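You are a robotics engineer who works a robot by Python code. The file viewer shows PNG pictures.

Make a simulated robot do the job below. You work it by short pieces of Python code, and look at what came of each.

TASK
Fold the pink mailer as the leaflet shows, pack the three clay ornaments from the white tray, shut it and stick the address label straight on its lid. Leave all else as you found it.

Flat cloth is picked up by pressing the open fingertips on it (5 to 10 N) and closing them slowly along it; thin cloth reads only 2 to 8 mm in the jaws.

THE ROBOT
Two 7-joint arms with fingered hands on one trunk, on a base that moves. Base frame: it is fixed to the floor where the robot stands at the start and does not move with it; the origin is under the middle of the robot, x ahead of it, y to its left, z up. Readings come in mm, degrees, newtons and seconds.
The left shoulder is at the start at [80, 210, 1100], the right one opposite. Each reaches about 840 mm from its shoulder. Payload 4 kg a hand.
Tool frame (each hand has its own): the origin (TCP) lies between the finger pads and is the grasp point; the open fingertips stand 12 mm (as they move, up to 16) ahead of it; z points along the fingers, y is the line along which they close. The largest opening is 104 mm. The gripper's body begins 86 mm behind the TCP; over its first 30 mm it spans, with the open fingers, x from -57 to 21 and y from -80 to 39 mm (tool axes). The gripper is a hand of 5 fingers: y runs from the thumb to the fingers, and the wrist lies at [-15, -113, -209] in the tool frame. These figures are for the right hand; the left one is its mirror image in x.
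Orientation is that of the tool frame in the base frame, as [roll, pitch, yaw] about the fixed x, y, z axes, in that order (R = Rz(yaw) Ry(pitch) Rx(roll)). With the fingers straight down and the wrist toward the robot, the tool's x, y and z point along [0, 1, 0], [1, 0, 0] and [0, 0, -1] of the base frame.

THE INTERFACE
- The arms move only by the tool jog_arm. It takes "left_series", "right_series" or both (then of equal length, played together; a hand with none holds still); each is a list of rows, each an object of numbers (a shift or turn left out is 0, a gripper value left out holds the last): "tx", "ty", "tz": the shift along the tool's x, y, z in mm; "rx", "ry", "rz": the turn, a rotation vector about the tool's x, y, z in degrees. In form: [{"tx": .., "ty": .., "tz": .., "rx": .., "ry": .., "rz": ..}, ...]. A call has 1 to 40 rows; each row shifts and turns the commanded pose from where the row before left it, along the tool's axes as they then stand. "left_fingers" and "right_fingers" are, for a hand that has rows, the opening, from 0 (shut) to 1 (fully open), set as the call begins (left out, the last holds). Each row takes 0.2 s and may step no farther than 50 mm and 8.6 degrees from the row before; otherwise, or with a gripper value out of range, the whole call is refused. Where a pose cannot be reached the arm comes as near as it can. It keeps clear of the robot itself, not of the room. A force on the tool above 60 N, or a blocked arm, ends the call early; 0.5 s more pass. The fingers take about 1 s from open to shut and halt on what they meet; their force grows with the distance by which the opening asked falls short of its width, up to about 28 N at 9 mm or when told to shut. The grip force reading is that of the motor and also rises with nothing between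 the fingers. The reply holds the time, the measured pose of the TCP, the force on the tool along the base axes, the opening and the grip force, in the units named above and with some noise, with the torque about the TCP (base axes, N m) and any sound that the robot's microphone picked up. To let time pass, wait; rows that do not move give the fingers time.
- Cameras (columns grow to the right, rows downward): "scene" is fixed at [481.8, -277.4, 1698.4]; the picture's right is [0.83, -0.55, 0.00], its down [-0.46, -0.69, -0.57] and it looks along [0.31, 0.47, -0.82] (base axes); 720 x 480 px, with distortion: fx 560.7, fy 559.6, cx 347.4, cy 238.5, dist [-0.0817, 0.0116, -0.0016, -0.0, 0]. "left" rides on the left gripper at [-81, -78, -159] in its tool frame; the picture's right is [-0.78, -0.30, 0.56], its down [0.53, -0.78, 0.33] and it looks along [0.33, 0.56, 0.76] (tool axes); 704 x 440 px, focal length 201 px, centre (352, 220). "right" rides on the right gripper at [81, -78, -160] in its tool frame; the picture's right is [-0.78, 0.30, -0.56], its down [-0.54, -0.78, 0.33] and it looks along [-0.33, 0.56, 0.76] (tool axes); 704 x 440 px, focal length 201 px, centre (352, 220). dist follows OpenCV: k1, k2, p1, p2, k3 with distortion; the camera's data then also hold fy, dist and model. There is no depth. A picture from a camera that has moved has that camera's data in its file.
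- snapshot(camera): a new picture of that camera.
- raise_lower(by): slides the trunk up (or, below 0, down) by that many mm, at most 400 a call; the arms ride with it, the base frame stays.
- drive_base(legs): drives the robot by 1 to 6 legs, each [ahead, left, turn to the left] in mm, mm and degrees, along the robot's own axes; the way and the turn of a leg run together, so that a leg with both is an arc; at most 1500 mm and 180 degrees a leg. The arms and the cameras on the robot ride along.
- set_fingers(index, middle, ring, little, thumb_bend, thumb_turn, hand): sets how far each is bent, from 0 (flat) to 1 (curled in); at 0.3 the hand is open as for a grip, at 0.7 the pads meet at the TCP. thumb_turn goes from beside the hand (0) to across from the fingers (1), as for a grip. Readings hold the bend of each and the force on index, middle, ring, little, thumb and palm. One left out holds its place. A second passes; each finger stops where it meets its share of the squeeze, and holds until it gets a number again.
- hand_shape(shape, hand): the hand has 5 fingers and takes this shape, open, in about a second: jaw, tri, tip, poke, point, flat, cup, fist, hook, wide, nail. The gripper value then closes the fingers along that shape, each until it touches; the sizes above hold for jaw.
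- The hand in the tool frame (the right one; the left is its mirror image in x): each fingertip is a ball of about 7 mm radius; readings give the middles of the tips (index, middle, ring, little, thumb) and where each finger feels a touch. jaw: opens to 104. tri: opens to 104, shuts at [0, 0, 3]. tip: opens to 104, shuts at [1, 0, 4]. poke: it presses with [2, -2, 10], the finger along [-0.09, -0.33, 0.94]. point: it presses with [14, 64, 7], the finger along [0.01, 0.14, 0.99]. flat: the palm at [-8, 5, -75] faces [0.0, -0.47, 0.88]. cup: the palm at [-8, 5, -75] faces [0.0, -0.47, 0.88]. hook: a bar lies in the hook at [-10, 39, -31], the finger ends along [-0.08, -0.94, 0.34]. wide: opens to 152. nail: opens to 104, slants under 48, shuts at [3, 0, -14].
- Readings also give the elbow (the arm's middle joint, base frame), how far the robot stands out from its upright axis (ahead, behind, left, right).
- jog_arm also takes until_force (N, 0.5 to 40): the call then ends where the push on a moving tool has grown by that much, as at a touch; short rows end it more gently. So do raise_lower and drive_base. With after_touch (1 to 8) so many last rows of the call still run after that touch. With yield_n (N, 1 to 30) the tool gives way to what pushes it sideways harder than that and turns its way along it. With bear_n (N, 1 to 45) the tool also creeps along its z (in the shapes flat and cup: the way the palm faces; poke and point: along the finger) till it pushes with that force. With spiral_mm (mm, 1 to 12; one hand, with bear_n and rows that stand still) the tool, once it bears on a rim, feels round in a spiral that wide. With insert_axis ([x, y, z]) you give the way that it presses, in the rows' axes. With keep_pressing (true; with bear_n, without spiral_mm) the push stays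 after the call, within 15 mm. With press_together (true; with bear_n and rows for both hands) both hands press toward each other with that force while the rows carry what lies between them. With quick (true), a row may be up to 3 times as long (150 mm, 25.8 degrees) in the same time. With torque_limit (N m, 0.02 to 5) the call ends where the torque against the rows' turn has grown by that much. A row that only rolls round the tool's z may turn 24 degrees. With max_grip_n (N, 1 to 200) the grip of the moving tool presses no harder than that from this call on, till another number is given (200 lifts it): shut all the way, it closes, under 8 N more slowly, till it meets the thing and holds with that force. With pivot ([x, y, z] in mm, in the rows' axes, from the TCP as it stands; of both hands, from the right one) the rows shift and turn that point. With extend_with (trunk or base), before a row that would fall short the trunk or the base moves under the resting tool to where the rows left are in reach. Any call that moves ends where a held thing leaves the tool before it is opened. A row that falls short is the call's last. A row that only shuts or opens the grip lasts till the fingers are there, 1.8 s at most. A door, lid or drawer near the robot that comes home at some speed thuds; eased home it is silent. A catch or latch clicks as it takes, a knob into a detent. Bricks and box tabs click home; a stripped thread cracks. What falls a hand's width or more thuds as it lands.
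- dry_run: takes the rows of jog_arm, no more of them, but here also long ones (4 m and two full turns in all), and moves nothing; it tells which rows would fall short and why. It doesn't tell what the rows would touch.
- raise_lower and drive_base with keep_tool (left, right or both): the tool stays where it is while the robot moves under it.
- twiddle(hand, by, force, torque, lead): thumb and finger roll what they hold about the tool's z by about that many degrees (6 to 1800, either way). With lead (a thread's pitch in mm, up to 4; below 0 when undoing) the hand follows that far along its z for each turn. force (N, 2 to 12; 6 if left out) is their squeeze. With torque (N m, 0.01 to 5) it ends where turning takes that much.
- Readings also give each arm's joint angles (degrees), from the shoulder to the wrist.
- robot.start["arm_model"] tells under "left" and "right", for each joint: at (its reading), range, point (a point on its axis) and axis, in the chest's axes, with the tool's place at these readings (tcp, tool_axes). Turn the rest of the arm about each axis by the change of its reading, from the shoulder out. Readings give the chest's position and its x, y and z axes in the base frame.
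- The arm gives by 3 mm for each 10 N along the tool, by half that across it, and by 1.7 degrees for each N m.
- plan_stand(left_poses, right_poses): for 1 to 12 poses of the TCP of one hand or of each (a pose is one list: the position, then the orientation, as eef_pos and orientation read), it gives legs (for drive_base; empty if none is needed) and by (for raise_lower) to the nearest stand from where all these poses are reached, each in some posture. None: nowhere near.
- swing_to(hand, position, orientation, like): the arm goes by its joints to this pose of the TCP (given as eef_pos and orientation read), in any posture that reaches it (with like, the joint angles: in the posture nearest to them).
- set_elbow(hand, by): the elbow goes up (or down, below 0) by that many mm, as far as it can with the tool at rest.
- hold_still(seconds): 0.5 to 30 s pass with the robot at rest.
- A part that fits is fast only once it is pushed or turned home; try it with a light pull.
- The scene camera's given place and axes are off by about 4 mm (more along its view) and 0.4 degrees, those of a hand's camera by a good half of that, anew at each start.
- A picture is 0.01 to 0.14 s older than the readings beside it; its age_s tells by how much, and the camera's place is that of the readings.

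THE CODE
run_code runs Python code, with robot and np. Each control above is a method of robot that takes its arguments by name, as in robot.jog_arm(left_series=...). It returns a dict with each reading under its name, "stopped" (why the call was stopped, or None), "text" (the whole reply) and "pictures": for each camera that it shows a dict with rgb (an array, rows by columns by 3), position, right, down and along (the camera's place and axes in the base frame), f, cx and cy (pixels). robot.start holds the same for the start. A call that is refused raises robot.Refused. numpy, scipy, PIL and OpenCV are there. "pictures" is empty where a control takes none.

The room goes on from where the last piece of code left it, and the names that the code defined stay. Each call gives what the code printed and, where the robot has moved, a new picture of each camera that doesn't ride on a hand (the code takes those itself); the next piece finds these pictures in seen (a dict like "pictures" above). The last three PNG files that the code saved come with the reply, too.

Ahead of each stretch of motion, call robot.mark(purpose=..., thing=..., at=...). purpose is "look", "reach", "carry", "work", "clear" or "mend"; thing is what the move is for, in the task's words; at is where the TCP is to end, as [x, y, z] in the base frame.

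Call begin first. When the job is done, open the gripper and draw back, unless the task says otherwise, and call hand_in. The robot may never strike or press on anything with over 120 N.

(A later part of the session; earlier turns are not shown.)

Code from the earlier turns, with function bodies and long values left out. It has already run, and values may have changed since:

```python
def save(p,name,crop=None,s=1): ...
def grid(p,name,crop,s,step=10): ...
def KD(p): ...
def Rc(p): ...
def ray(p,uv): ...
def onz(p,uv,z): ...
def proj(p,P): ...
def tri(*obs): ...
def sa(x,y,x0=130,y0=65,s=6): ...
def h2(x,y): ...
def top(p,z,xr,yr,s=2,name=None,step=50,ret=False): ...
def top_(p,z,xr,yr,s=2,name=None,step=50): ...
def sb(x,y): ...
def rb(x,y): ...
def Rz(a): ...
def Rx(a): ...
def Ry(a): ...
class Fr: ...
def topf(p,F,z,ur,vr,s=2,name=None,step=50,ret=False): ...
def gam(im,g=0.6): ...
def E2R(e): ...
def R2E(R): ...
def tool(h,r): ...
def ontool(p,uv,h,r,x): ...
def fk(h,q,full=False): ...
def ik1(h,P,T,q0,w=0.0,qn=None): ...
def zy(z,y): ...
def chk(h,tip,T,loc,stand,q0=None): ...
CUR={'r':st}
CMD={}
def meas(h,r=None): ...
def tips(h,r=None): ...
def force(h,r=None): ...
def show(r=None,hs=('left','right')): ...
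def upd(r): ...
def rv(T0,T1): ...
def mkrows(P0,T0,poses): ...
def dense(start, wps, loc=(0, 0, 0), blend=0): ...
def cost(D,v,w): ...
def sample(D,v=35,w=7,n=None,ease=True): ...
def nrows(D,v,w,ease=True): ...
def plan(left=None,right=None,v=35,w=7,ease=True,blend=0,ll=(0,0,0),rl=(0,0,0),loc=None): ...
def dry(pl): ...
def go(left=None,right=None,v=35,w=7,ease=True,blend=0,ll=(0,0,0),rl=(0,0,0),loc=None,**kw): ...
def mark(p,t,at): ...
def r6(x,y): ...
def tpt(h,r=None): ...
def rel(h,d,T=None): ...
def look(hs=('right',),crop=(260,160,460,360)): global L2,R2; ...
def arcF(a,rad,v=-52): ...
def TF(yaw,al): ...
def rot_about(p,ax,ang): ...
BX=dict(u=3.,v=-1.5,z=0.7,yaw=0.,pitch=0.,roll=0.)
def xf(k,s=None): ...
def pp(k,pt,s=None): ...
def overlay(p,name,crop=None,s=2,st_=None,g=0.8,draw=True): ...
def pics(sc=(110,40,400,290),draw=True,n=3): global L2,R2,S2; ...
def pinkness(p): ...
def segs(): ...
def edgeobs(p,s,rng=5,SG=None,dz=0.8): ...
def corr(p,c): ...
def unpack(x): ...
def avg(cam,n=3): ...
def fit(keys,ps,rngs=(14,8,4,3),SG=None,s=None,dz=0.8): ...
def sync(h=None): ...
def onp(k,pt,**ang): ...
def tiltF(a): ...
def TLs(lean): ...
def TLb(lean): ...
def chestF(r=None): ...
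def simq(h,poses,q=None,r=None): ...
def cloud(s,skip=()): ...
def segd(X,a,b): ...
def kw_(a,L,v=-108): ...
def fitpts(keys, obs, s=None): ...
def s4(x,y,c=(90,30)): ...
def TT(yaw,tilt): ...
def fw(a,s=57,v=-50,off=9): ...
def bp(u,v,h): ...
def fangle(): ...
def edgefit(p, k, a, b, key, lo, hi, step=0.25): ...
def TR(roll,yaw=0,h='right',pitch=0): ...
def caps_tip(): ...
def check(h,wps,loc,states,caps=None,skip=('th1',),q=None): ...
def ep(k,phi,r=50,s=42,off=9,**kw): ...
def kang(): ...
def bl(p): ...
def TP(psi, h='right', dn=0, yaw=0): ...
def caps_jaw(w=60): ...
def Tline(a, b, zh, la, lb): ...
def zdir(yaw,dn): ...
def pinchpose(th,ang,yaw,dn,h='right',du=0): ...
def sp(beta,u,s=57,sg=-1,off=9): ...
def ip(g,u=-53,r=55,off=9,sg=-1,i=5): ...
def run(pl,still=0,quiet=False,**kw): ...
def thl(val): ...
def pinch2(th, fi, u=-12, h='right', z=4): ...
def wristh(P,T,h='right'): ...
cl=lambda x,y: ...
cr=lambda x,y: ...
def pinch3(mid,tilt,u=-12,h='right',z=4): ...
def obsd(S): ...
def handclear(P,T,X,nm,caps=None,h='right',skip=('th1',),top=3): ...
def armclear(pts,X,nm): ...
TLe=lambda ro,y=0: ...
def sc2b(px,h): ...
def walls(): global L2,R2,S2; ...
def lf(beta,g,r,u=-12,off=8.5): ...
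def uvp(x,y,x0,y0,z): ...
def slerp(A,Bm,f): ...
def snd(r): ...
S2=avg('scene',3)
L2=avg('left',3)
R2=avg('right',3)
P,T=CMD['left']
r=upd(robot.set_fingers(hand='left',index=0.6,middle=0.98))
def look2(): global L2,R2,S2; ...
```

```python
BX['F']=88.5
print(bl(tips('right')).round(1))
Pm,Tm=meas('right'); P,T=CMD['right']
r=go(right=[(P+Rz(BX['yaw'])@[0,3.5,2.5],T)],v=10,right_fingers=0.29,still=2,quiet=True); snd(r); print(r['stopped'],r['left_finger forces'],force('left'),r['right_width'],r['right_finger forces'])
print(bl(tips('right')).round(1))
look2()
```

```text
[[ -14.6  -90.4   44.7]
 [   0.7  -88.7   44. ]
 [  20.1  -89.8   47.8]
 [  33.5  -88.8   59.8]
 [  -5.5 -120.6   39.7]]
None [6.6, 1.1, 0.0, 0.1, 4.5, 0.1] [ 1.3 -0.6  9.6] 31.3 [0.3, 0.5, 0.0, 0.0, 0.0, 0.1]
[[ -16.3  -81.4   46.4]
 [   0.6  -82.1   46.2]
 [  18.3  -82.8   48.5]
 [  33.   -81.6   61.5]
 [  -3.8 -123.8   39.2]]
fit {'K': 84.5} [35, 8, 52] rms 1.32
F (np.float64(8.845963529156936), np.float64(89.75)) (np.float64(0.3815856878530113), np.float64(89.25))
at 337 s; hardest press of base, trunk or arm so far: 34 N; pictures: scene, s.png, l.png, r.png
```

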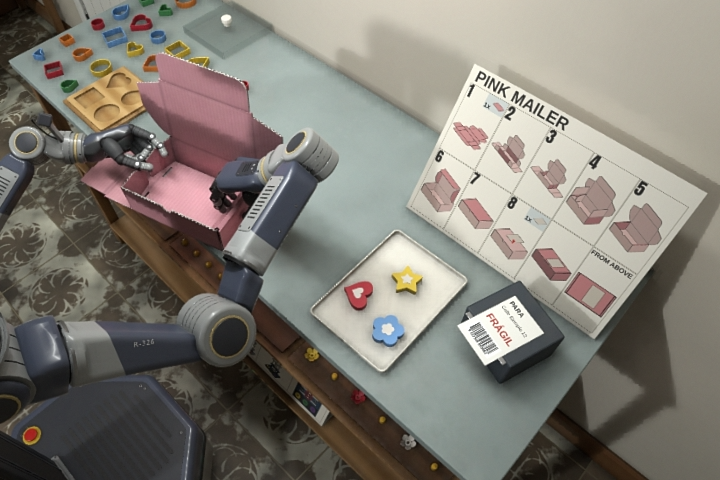

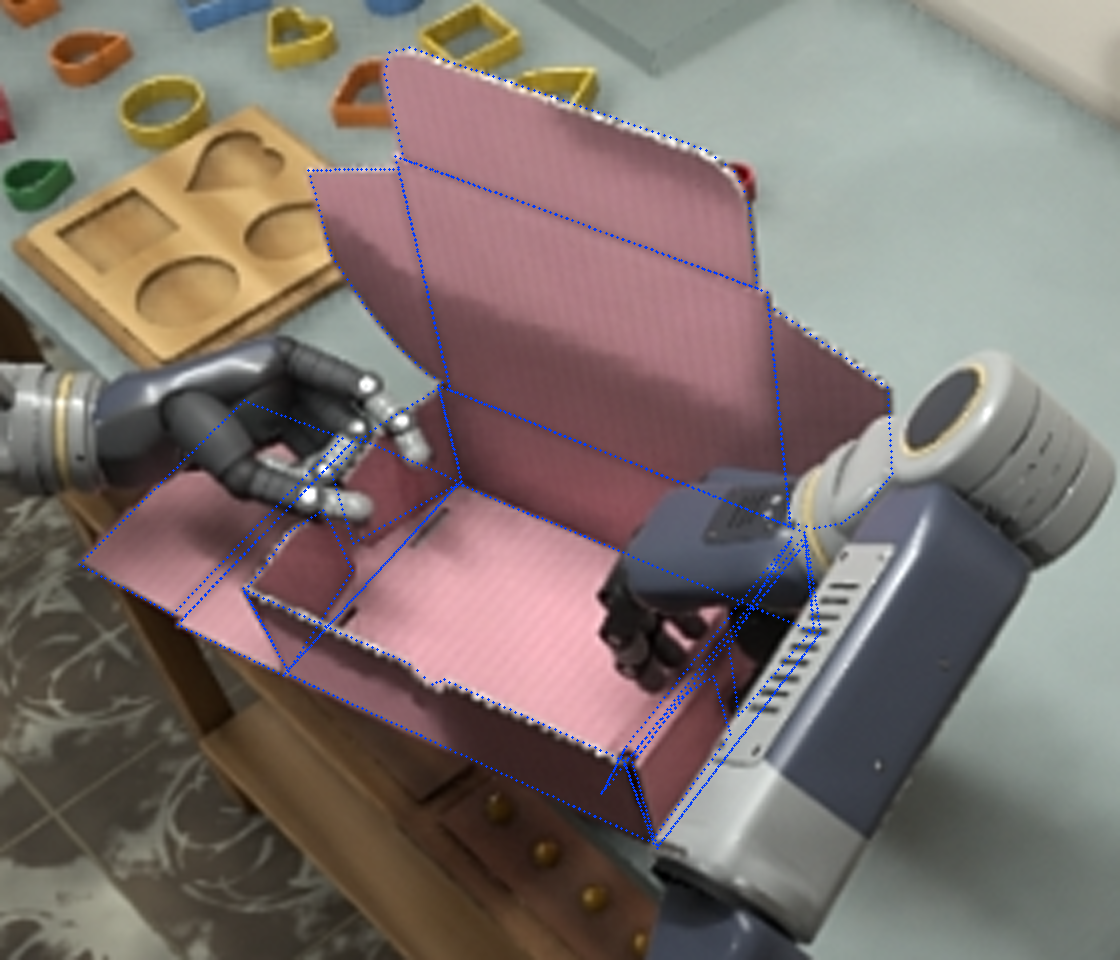

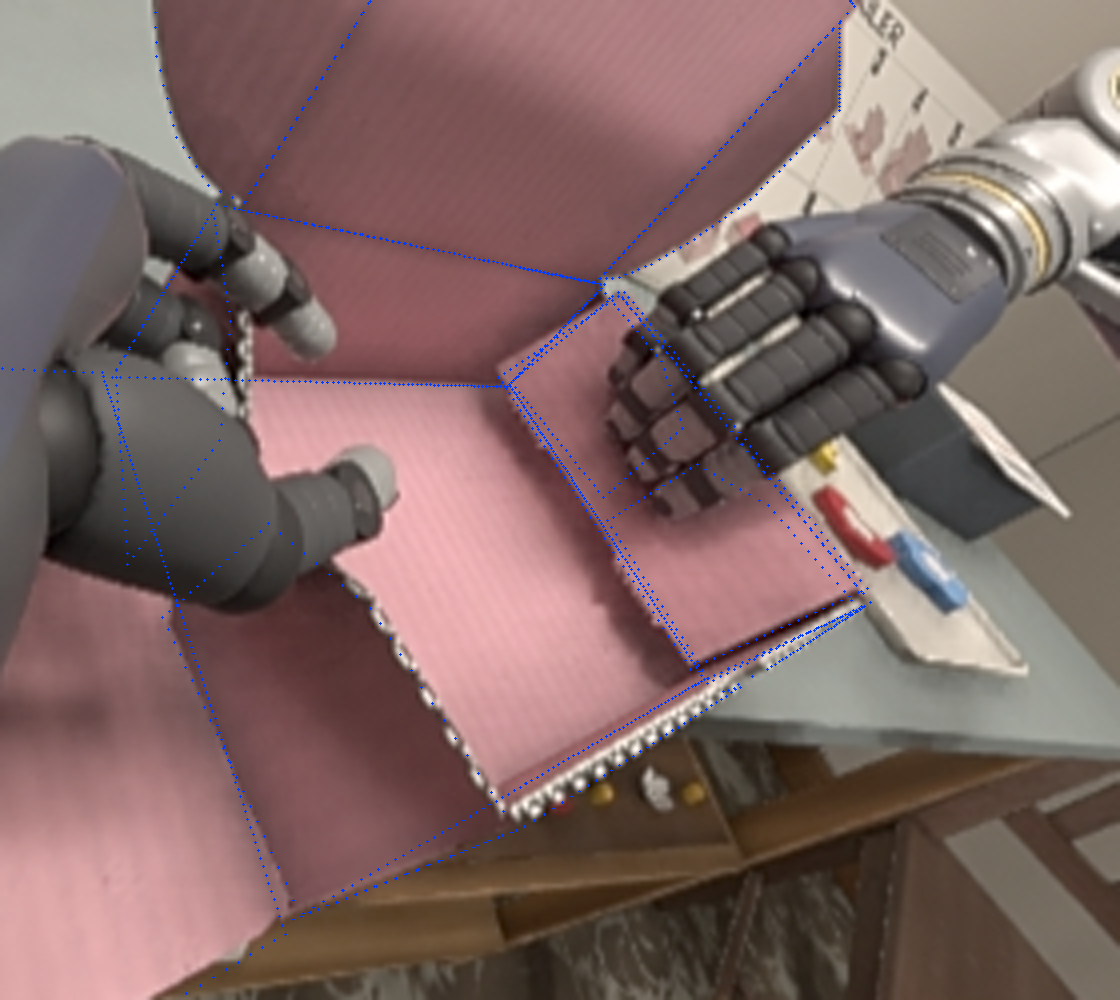

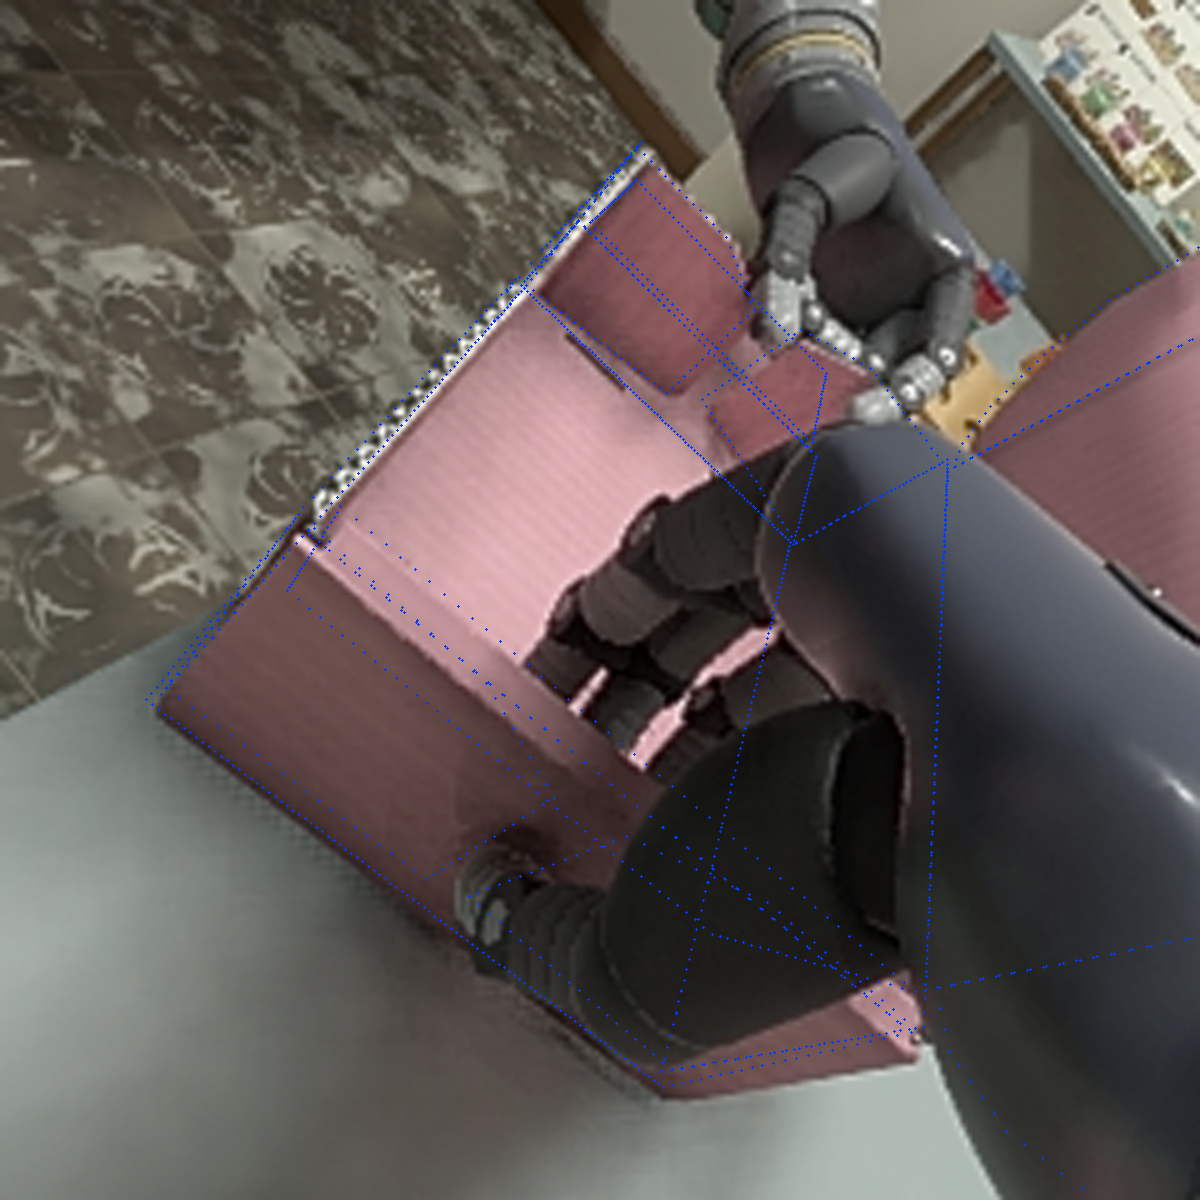

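```python
P,T=CMD['left']
r=go(left=[(P+[0,0,-1.5],T@Rz(-1.5))],v=15,w=3,quiet=True); snd(r)
r=upd(robot.set_fingers(hand='left',index=0.655)); snd(r)
show(r); print(r['left_bend'],r['left_fingertips'])
BX['K']=88; look2()
```

```text
t 339.1 stopped: None | base [123.4, 329.2, 13.0] chest z 1097.3
  TEXT ['left_touch: [[-2.7, 26.8, -14.7], [11.3, -5.4, -20.0], -, -, [-0.4, -30.1, -13.2]]', 'right_touch: [[5.6, 17.7, 7.0], [-9.5, 15.1, 5.7], -, -, [-1.5, -13.2, 3.4]]', 'hardest press of base, trunk or arm so far: 34 N']
  left P [-119.2   99.7   56.5] cmd-P [-0.3  1.2 -4.5] dang 0.1 F [2.4 1.1 9.8] w 21.2 ff [5.0, 0.6, 0.0, 0.0, 5.8, 0.0] 
     q [69.7, 4.5, -53.2, 108.4, 66.1, -62.6, 19.1] idx [-97.9  95.5  61.8] thumb [-135.    89.9   62.6]
  right P [ -79.4 -104.8   45.8] cmd-P [-1.1  1.5  4. ] dang 0.8 F [-0.9  0.1  0.5] w 30.5 ff [0.7, 0.5, 0.1, 0.0, 0.4, 0.0] 
     q [14.8, 65.1, -37.1, 48.6, 85.1, -109.4, -86.4] idx [-96.  -85.9  46.5] thumb [ -71.7 -121.8   39.7]
[0.58, 0.91, 0.98, 0.98, 0.64, 0.97] [[-7.0, 20.0, 7.0], [9.1, -19.3, -39.5], [24.2, -12.1, -58.8], [36.1, -11.7, -63.9], [-8.3, -17.3, 3.6]]
fit {'K': 90.7} [29, 9, 43] rms 1.39
F (np.float64(7.931048209298355), np.float64(89.5)) (np.float64(0.6239364216567883), np.float64(89.75))
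at 339 s; hardest press of base, trunk or arm so far: 34 N; pictures: scene, s.png, l.png, r.png
```

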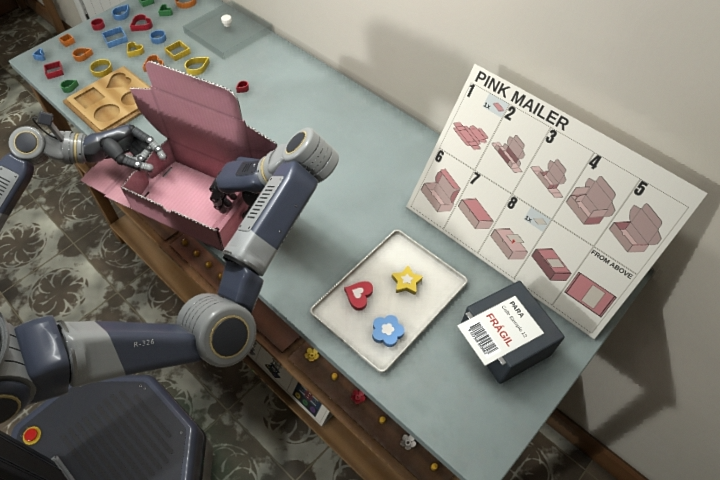

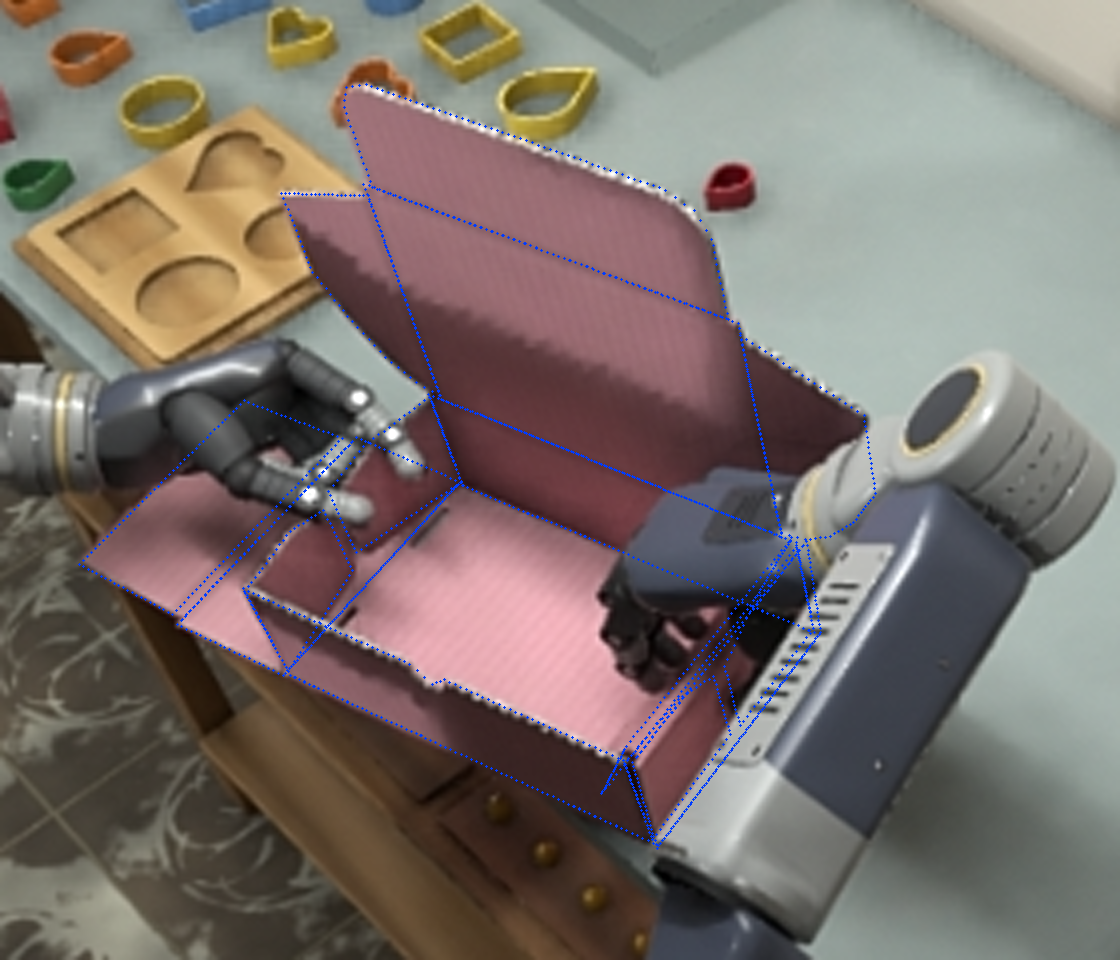

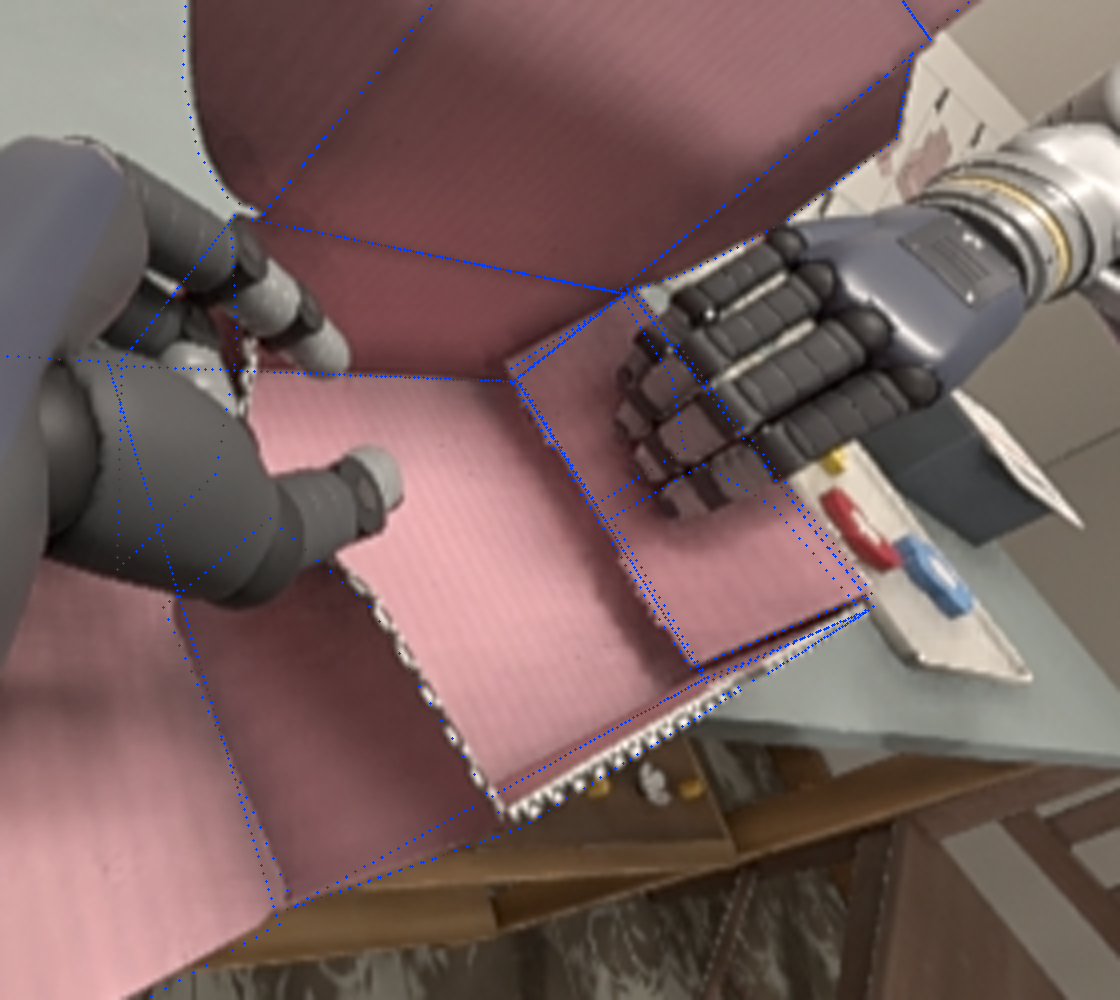

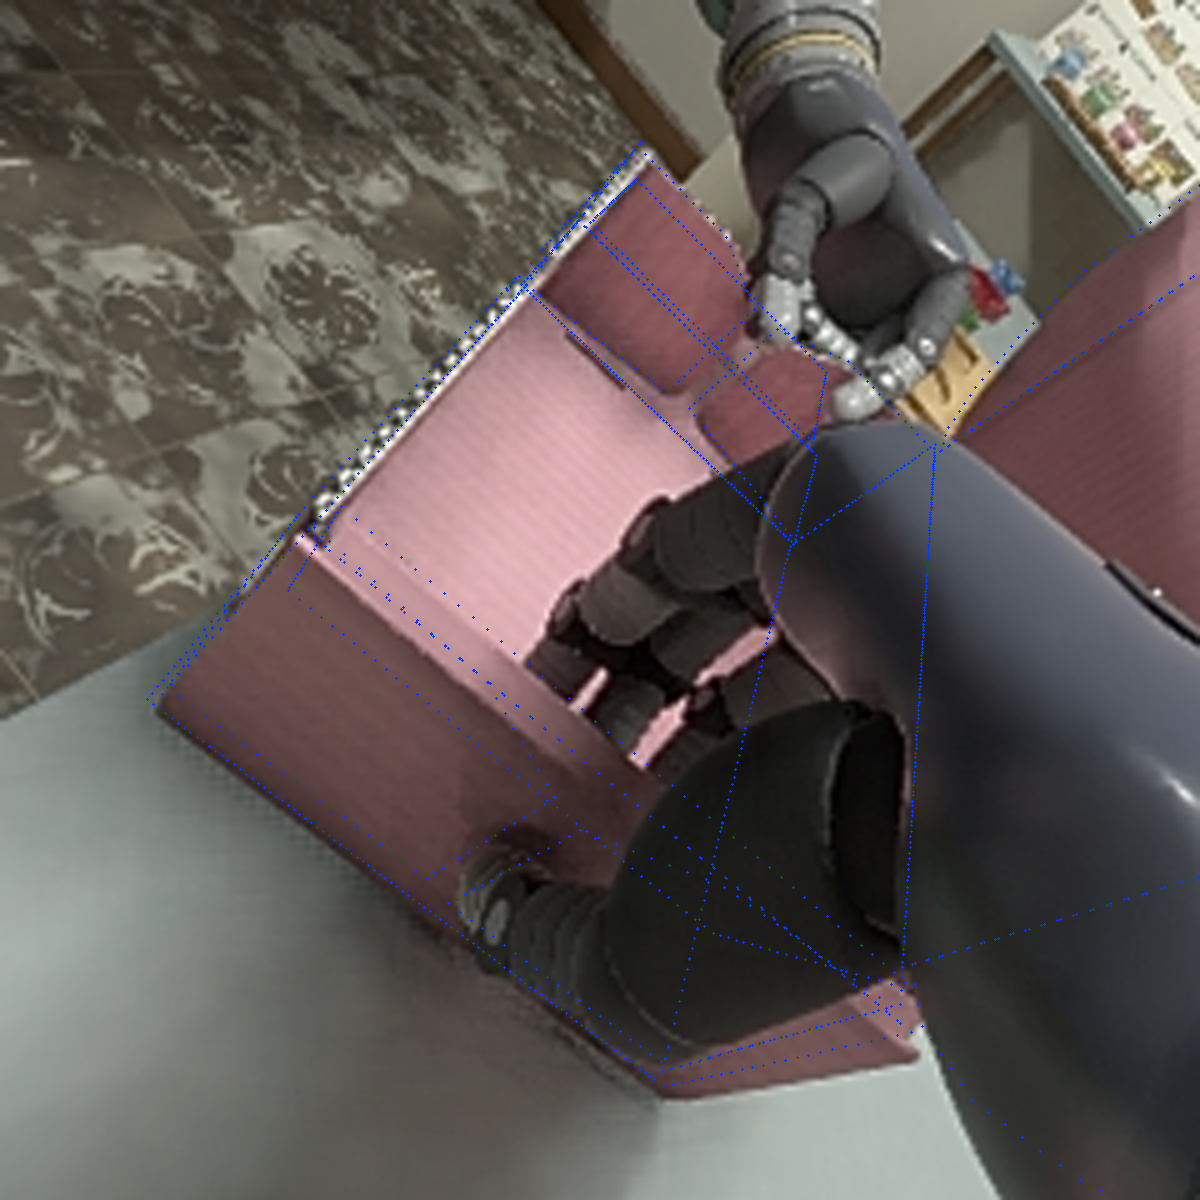

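```python
BX['F']=89.6; sync('right')
fit(['u','v','yaw','K'],[S2,R2],(4,3))
P,T=CMD['right']; print(bl(P),bl(tips('right')).round(1))
mark('work','pink mailer: roll the right inner wall down till its tabs click',pinch3((-110,24),9,u=-8)[0])
th=bl(tips('right'))[4]
Tn=TT(90,10); loc=np.array(CUR['r']['right_fingertips'][4])
r=go(right=[(bp(-8,th[1]+0.5,20),Tn)],loc=loc,v=10,until_force=8); snd(r)
print(bl(tips('right')).round(1),bl(meas('right')[0]))
L2=avg('left',3); R2=avg('right',3); overlay(L2,'l.png',(380,200,520,340),8,draw=False); overlay(R2,'r.png',(240,100,480,340),5)
```

```text
fit {'u': -100.7, 'v': -2.2, 'yaw': 16.1, 'K': 91.6} [29, 59] rms 0.87
[  -8.1 -104.5   45.8] [[ -18.7  -81.8   46.5]
 [  -0.9  -81.7   47.5]
 [  16.7  -82.1   48.4]
 [  30.2  -80.6   61.3]
 [  -5.4 -123.    39.7]]
t 340.5 stopped: stopped in row 4 (right hand): the held thing left the tool; the commanded pose is now the measured one | base [123.4, 329.1, 13.0] chest z 1098.4
  TEXT ['left_touch: [[-2.5, 22.3, -16.6], [11.0, -6.2, -19.4], -, -, [1.6, -32.1, -13.8]]', 'right_touch: [[6.4, 16.8, 6.0], [-11.3, 16.7, 6.3], -, -, -]', "right joints allow a turn about the tool's z of: [150.0, -50.0]", 'hardest press of base, trunk or arm so far: 34 N', 'stopped in row 4 (right hand): the held thing left the tool; the commanded pose is now the measured one']
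  right P [ -80.  -101.5   31.4] cmd-P [ 0.9 -2.4 -5.7] dang 2.7 F [-0.3  1.3  0.5] w 30.3 ff [0.5, 0.4, 0.1, 0.1, 0.1, 0.1] 
     q [17.0, 60.6, -36.9, 55.4, 82.2, -104.8, -80.0] idx [-92.4 -81.2  32.1] thumb [ -72.9 -122.4   23.9]
!! stopped: stopped in row 4 (right hand): the held thing left the tool; the commanded pose is now the measured one
  >> ['stopped in row 4 (right hand): the held thing left the tool; the commanded pose is now the measured one']
[[ -14.   -78.2   32.1]
 [   1.4  -77.5   31.9]
 [  17.3  -76.3   36.3]
 [  33.8  -77.    47.3]
 [  -6.7 -123.2   23.9]] [  -7.7 -101.2   31.4]
at 341 s; hardest press of base, trunk or arm so far: 34 N; pictures: scene, l.png, r.png
```

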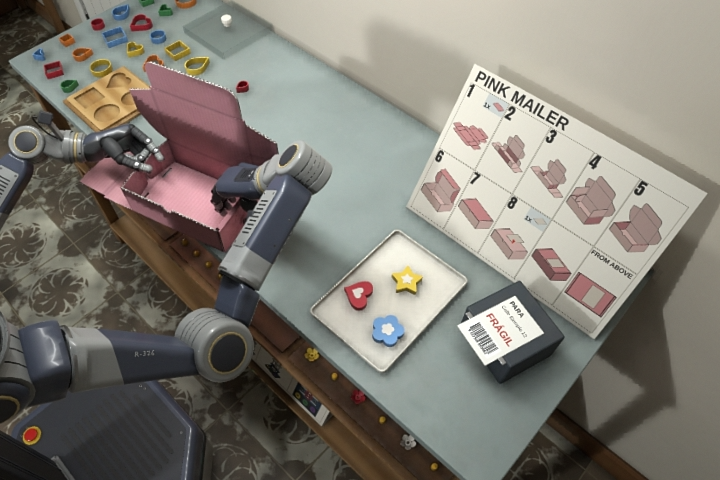

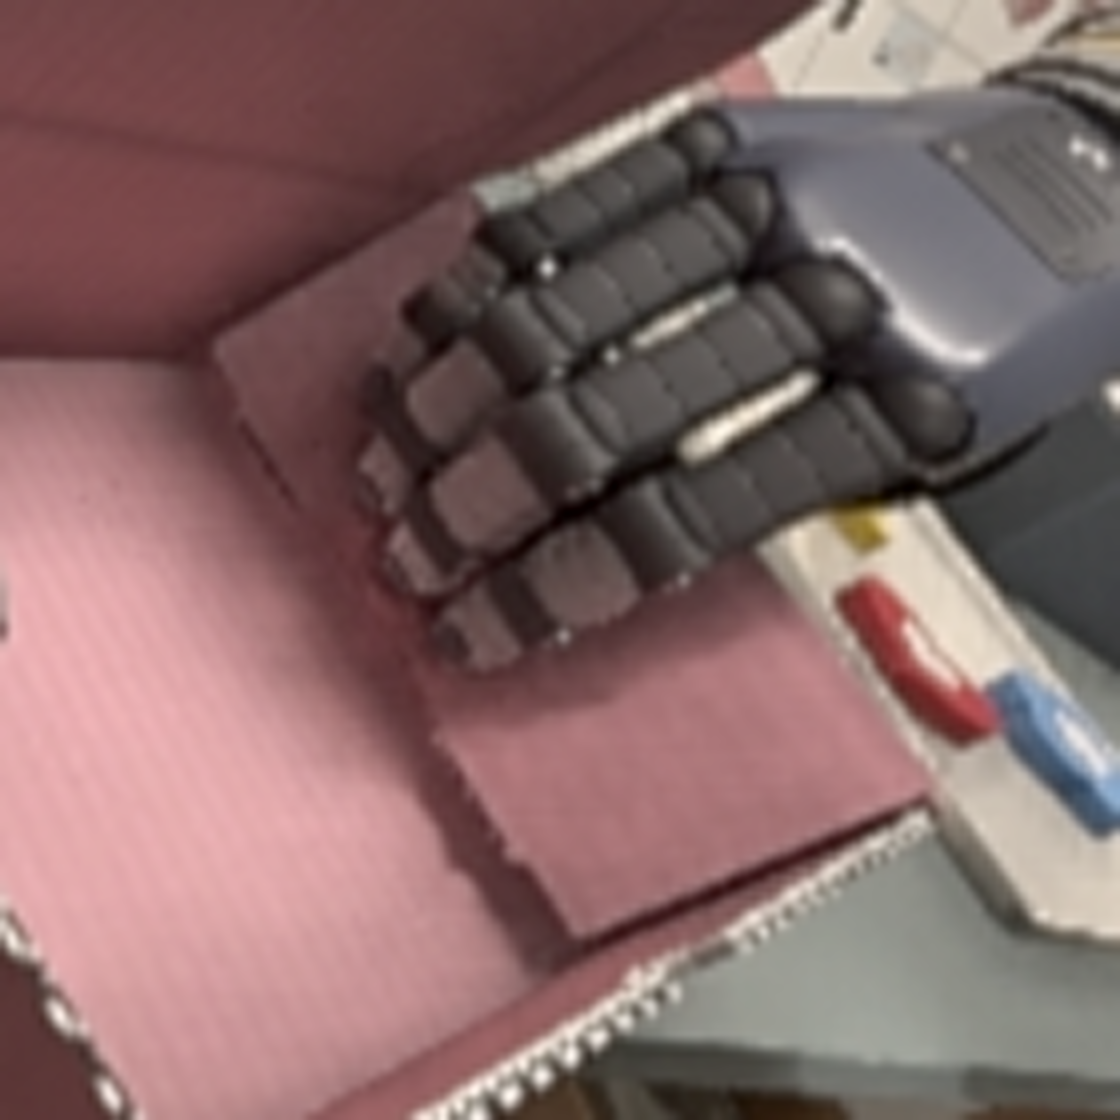

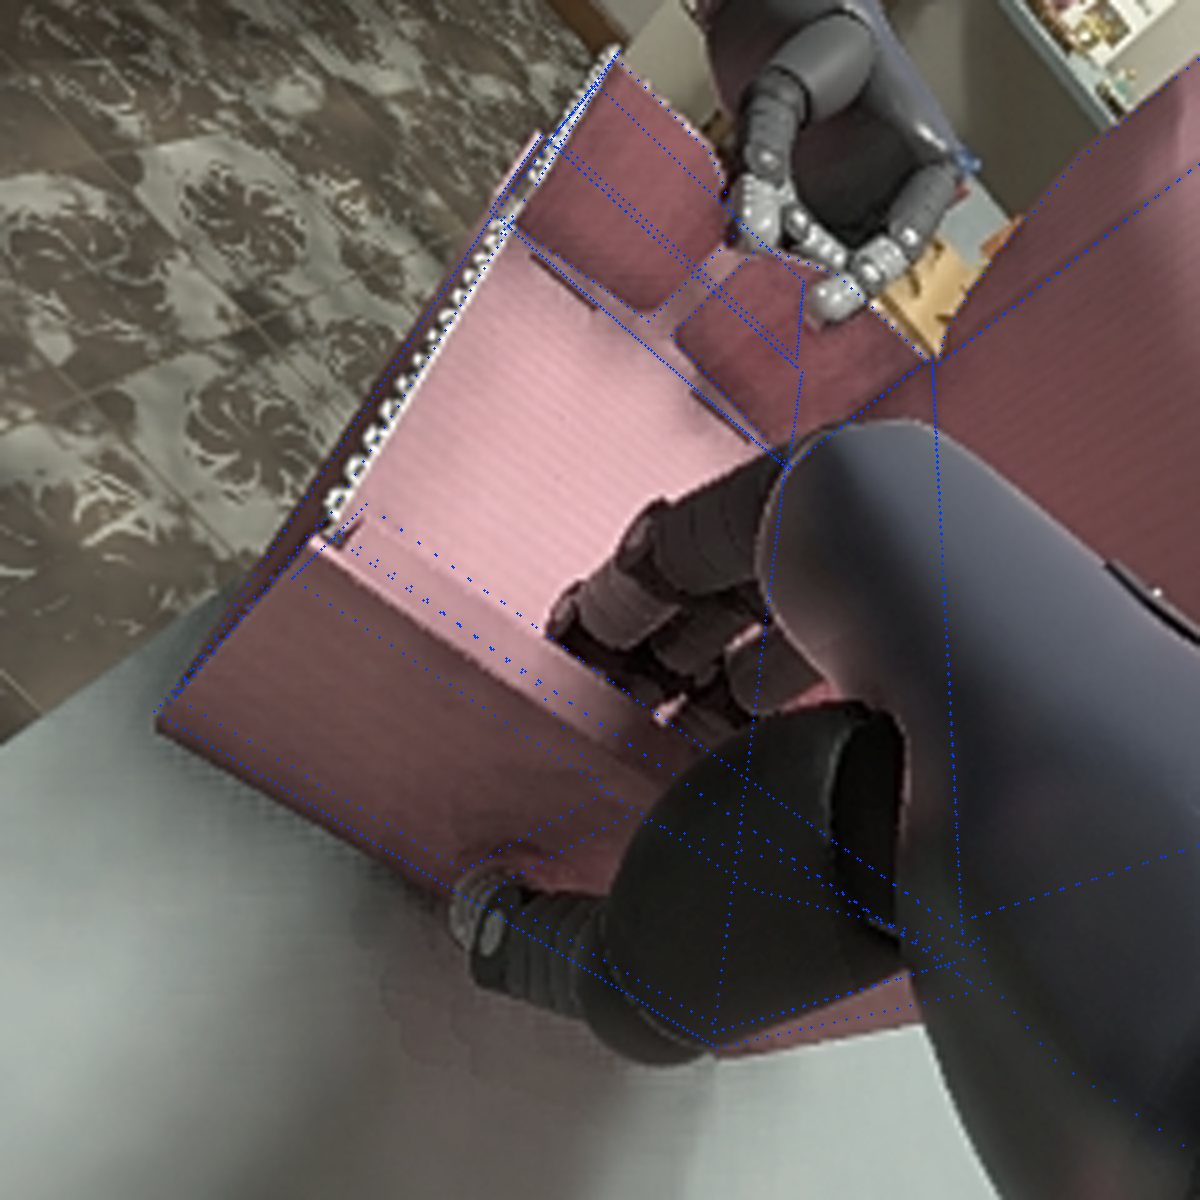

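```python
sync('right')
tg=pinch3((-112,23),7,u=-8)
for i in range(2):
    r=go(right=[tg],v=14,right_fingers=0,max_grip_n=7,still=5); snd(r)
    if not r['stopped']: break
print(bl(tips('right')).round(1)); print(r['left_finger forces'],r['right_finger_force'])
r=upd(robot.hold_still(seconds=0.5)); snd(r)
L2=avg('left',5); R2=avg('right',5); overlay(L2,'l.png',(380,200,520,340),8,draw=False); overlay(R2,'r.png',(250,160,390,290),8,draw=False)
```

```text
t 342.3 stopped: None | base [123.4, 329.1, 13.0] chest z 1098.6
  TEXT ['left_touch: [[-1.0, 17.4, -15.9], [11.6, -6.0, -19.7], -, -, [2.4, -32.6, -12.8]]', 'right_touch: [[6.9, 15.2, 4.1], -, -, [-43.4, 14.9, -10.6], [0.5, -3.0, 2.6]]', "right joints allow a turn about the tool's z of: [140.0, -80.0]", 'hardest press of base, trunk or arm so far: 34 N']
  right P [ -77.  -115.3   27.2] cmd-P [-0.1  2.9 -0.2] dang 0.3 F [-0.4 -0.   0.6] w 19.5 ff [1.0, 0.0, 0.1, 0.9, 1.6, 0.0] 
     q [18.5, 60.1, -37.9, 58.0, 79.4, -103.8, -77.8] idx [-88.3 -96.1  25.4] thumb [ -74.9 -123.2   22.9]
[[ -14.2  -93.7   25.4]
 [   1.6  -92.1   26.3]
 [  19.3  -93.9   29.8]
 [  33.   -96.2   41.9]
 [  -8.9 -123.4   22.9]]
[2.9, 1.0, 0.0, 0.0, 1.0, 0.0] 6.9
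at 343 s; hardest press of base, trunk or arm so far: 34 N; pictures: scene, l.png, r.png
```

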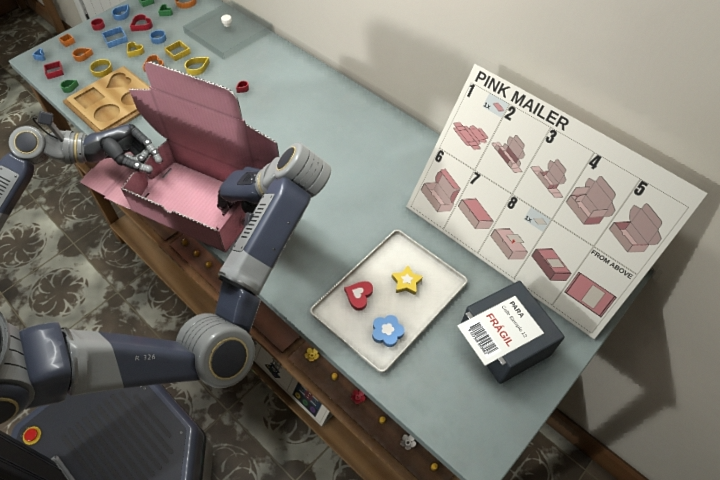

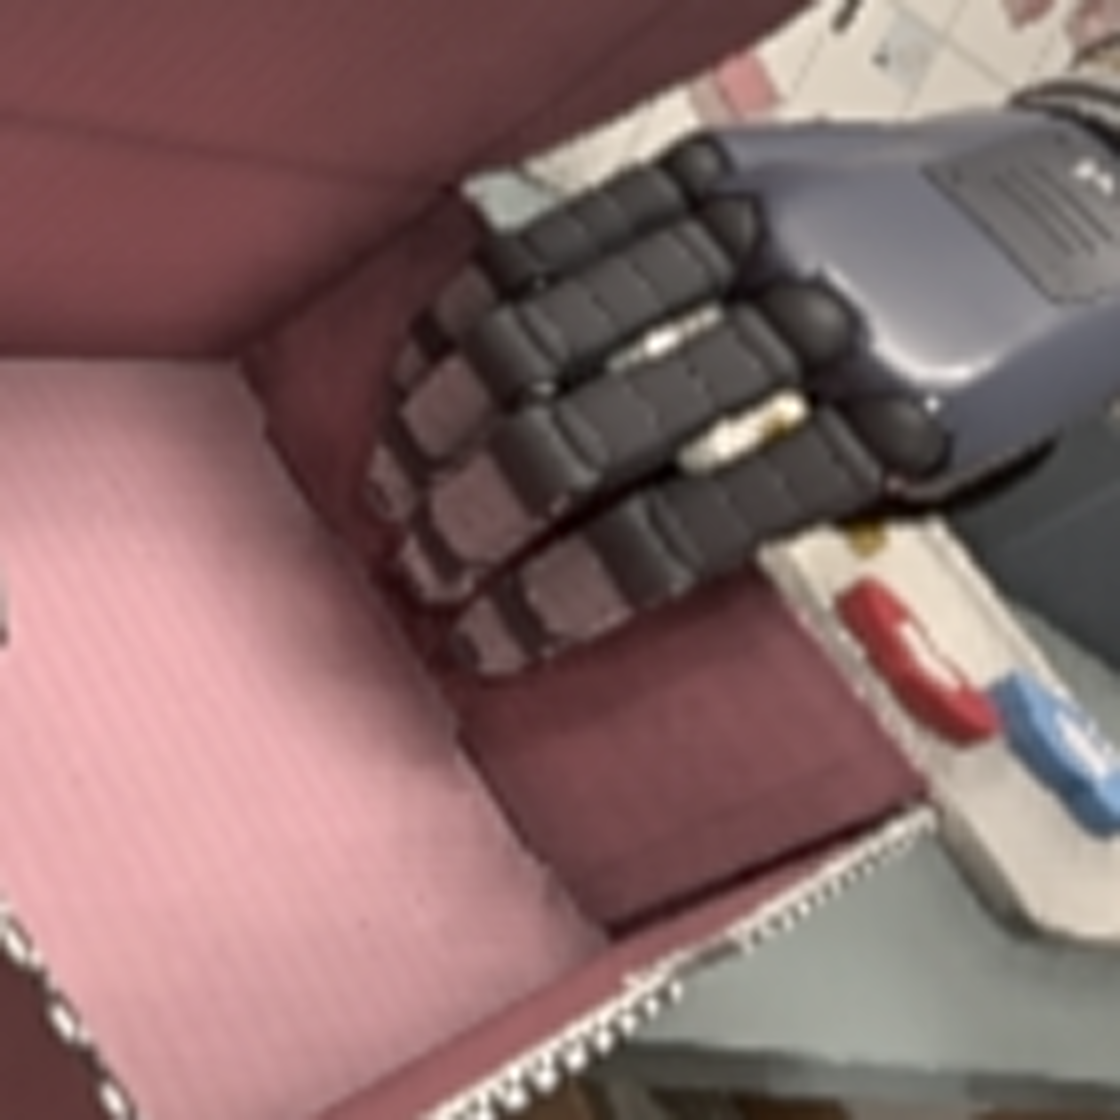

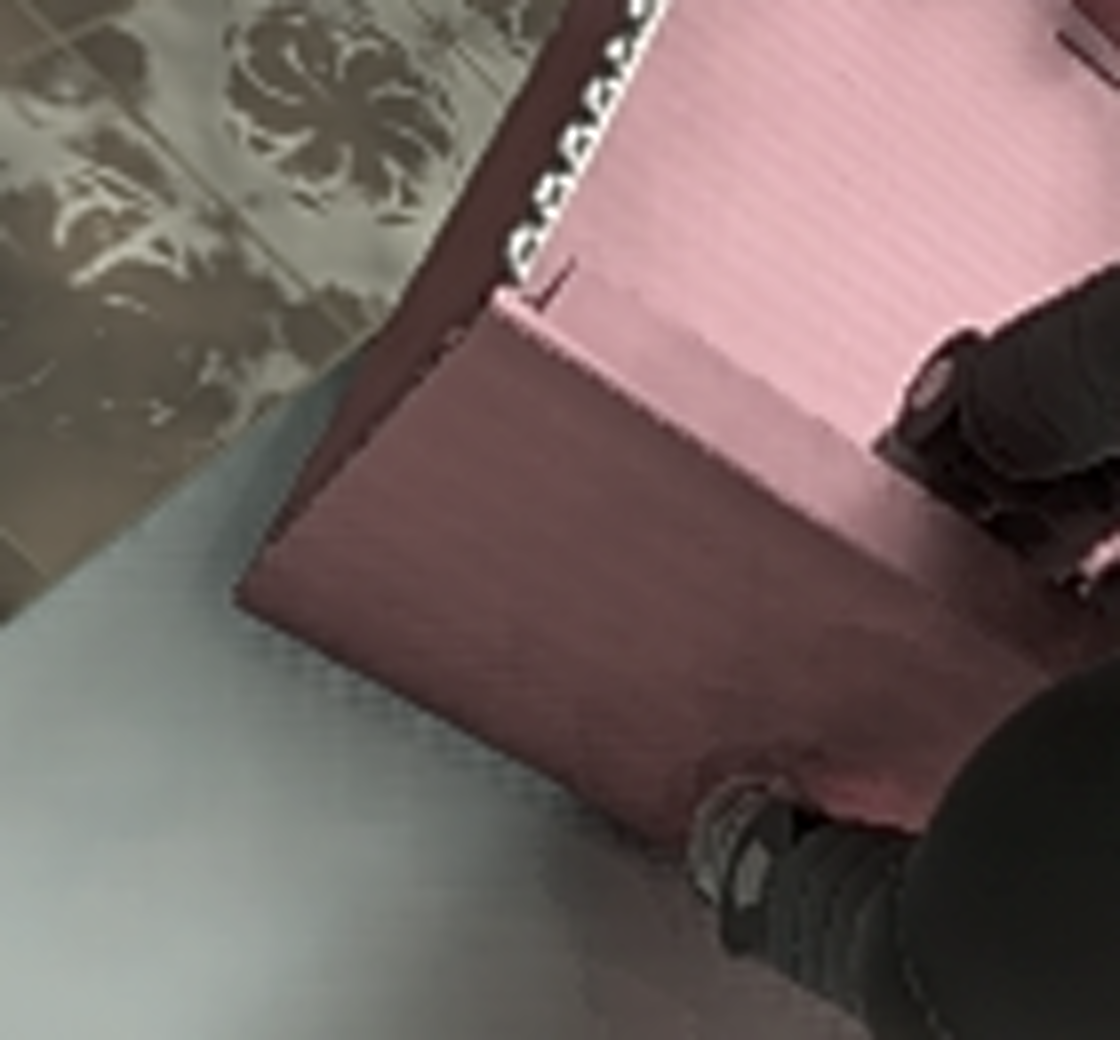

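```python
print(bl(tips('right')).round(1),CUR['r']['right_finger forces'],CUR['r']['right_width'])
r=upd(robot.jog_arm(right_series=[{},{},{},{}],right_fingers=0,max_grip_n=14)); snd(r)
show(r)
print(bl(tips('right')).round(1)); print(r['left_finger forces'],r['right_finger_force'])
L2=avg('left',5); R2=avg('right',5); overlay(L2,'l.png',(380,200,520,340),8,draw=False); overlay(R2,'r.png',(250,160,390,290),8,draw=False)
```

```text
[[ -15.2  -96.6   26.3]
 [   2.   -94.8   26.2]
 [  18.6  -93.5   29.7]
 [  32.5  -98.8   40.2]
 [  -9.  -121.1   24.4]] [0.9, 0.0, 0.1, 1.3, 4.4, 0.0] 17.0
t 344.2 stopped: None | base [123.4, 329.2, 13.0] chest z 1096.2
  TEXT ['left_touch: [[-1.6, 17.2, -16.4], -, -, -, [1.8, -32.2, -13.2]]', 'right_touch: [[6.1, 10.8, 1.7], [-11.3, 11.2, 0.4], [-27.2, 12.4, -1.0], [-42.7, 12.7, -12.1], [0.9, 1.3, 2.1]]', "right joints allow a turn about the tool's z of: [140.0, -80.0]", 'hardest press of base, trunk or arm so far: 34 N']
  left P [-119.1   99.9   57.2] cmd-P [-0.4  1.  -5.2] dang 0.1 F [-0.3 -0.5  4.6] w 12.8 ff [2.4, 0.1, 0.0, 0.0, 1.5, 0.0] 
     q [69.5, 4.7, -53.2, 108.5, 66.0, -62.5, 19.4] idx [-110.1   95.1   62. ] thumb [-137.5   89.9   60.9]
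  right P [ -76.9 -113.3   26.7] cmd-P [-0.2  0.8  0.3] dang 0.2 F [-0.6 -1.5 -0.2] w 14.4 ff [4.2, 0.5, 0.8, 3.1, 9.6, 0.1] 
     q [18.5, 60.1, -37.9, 57.9, 79.4, -103.9, -77.9] idx [-87.4 -99.7  25.9] thumb [ -76.8 -117.5   25.2]
[[ -14.3  -97.4   25.9]
 [   2.9  -95.9   26.3]
 [  18.9  -96.2   29.2]
 [  35.2  -97.3   41.1]
 [  -9.2 -117.4   25.2]]
[2.4, 0.1, 0.0, 0.0, 1.5, 0.0] 13.4
at 344 s; hardest press of base, trunk or arm so far: 34 N; pictures: scene, l.png, r.png
```

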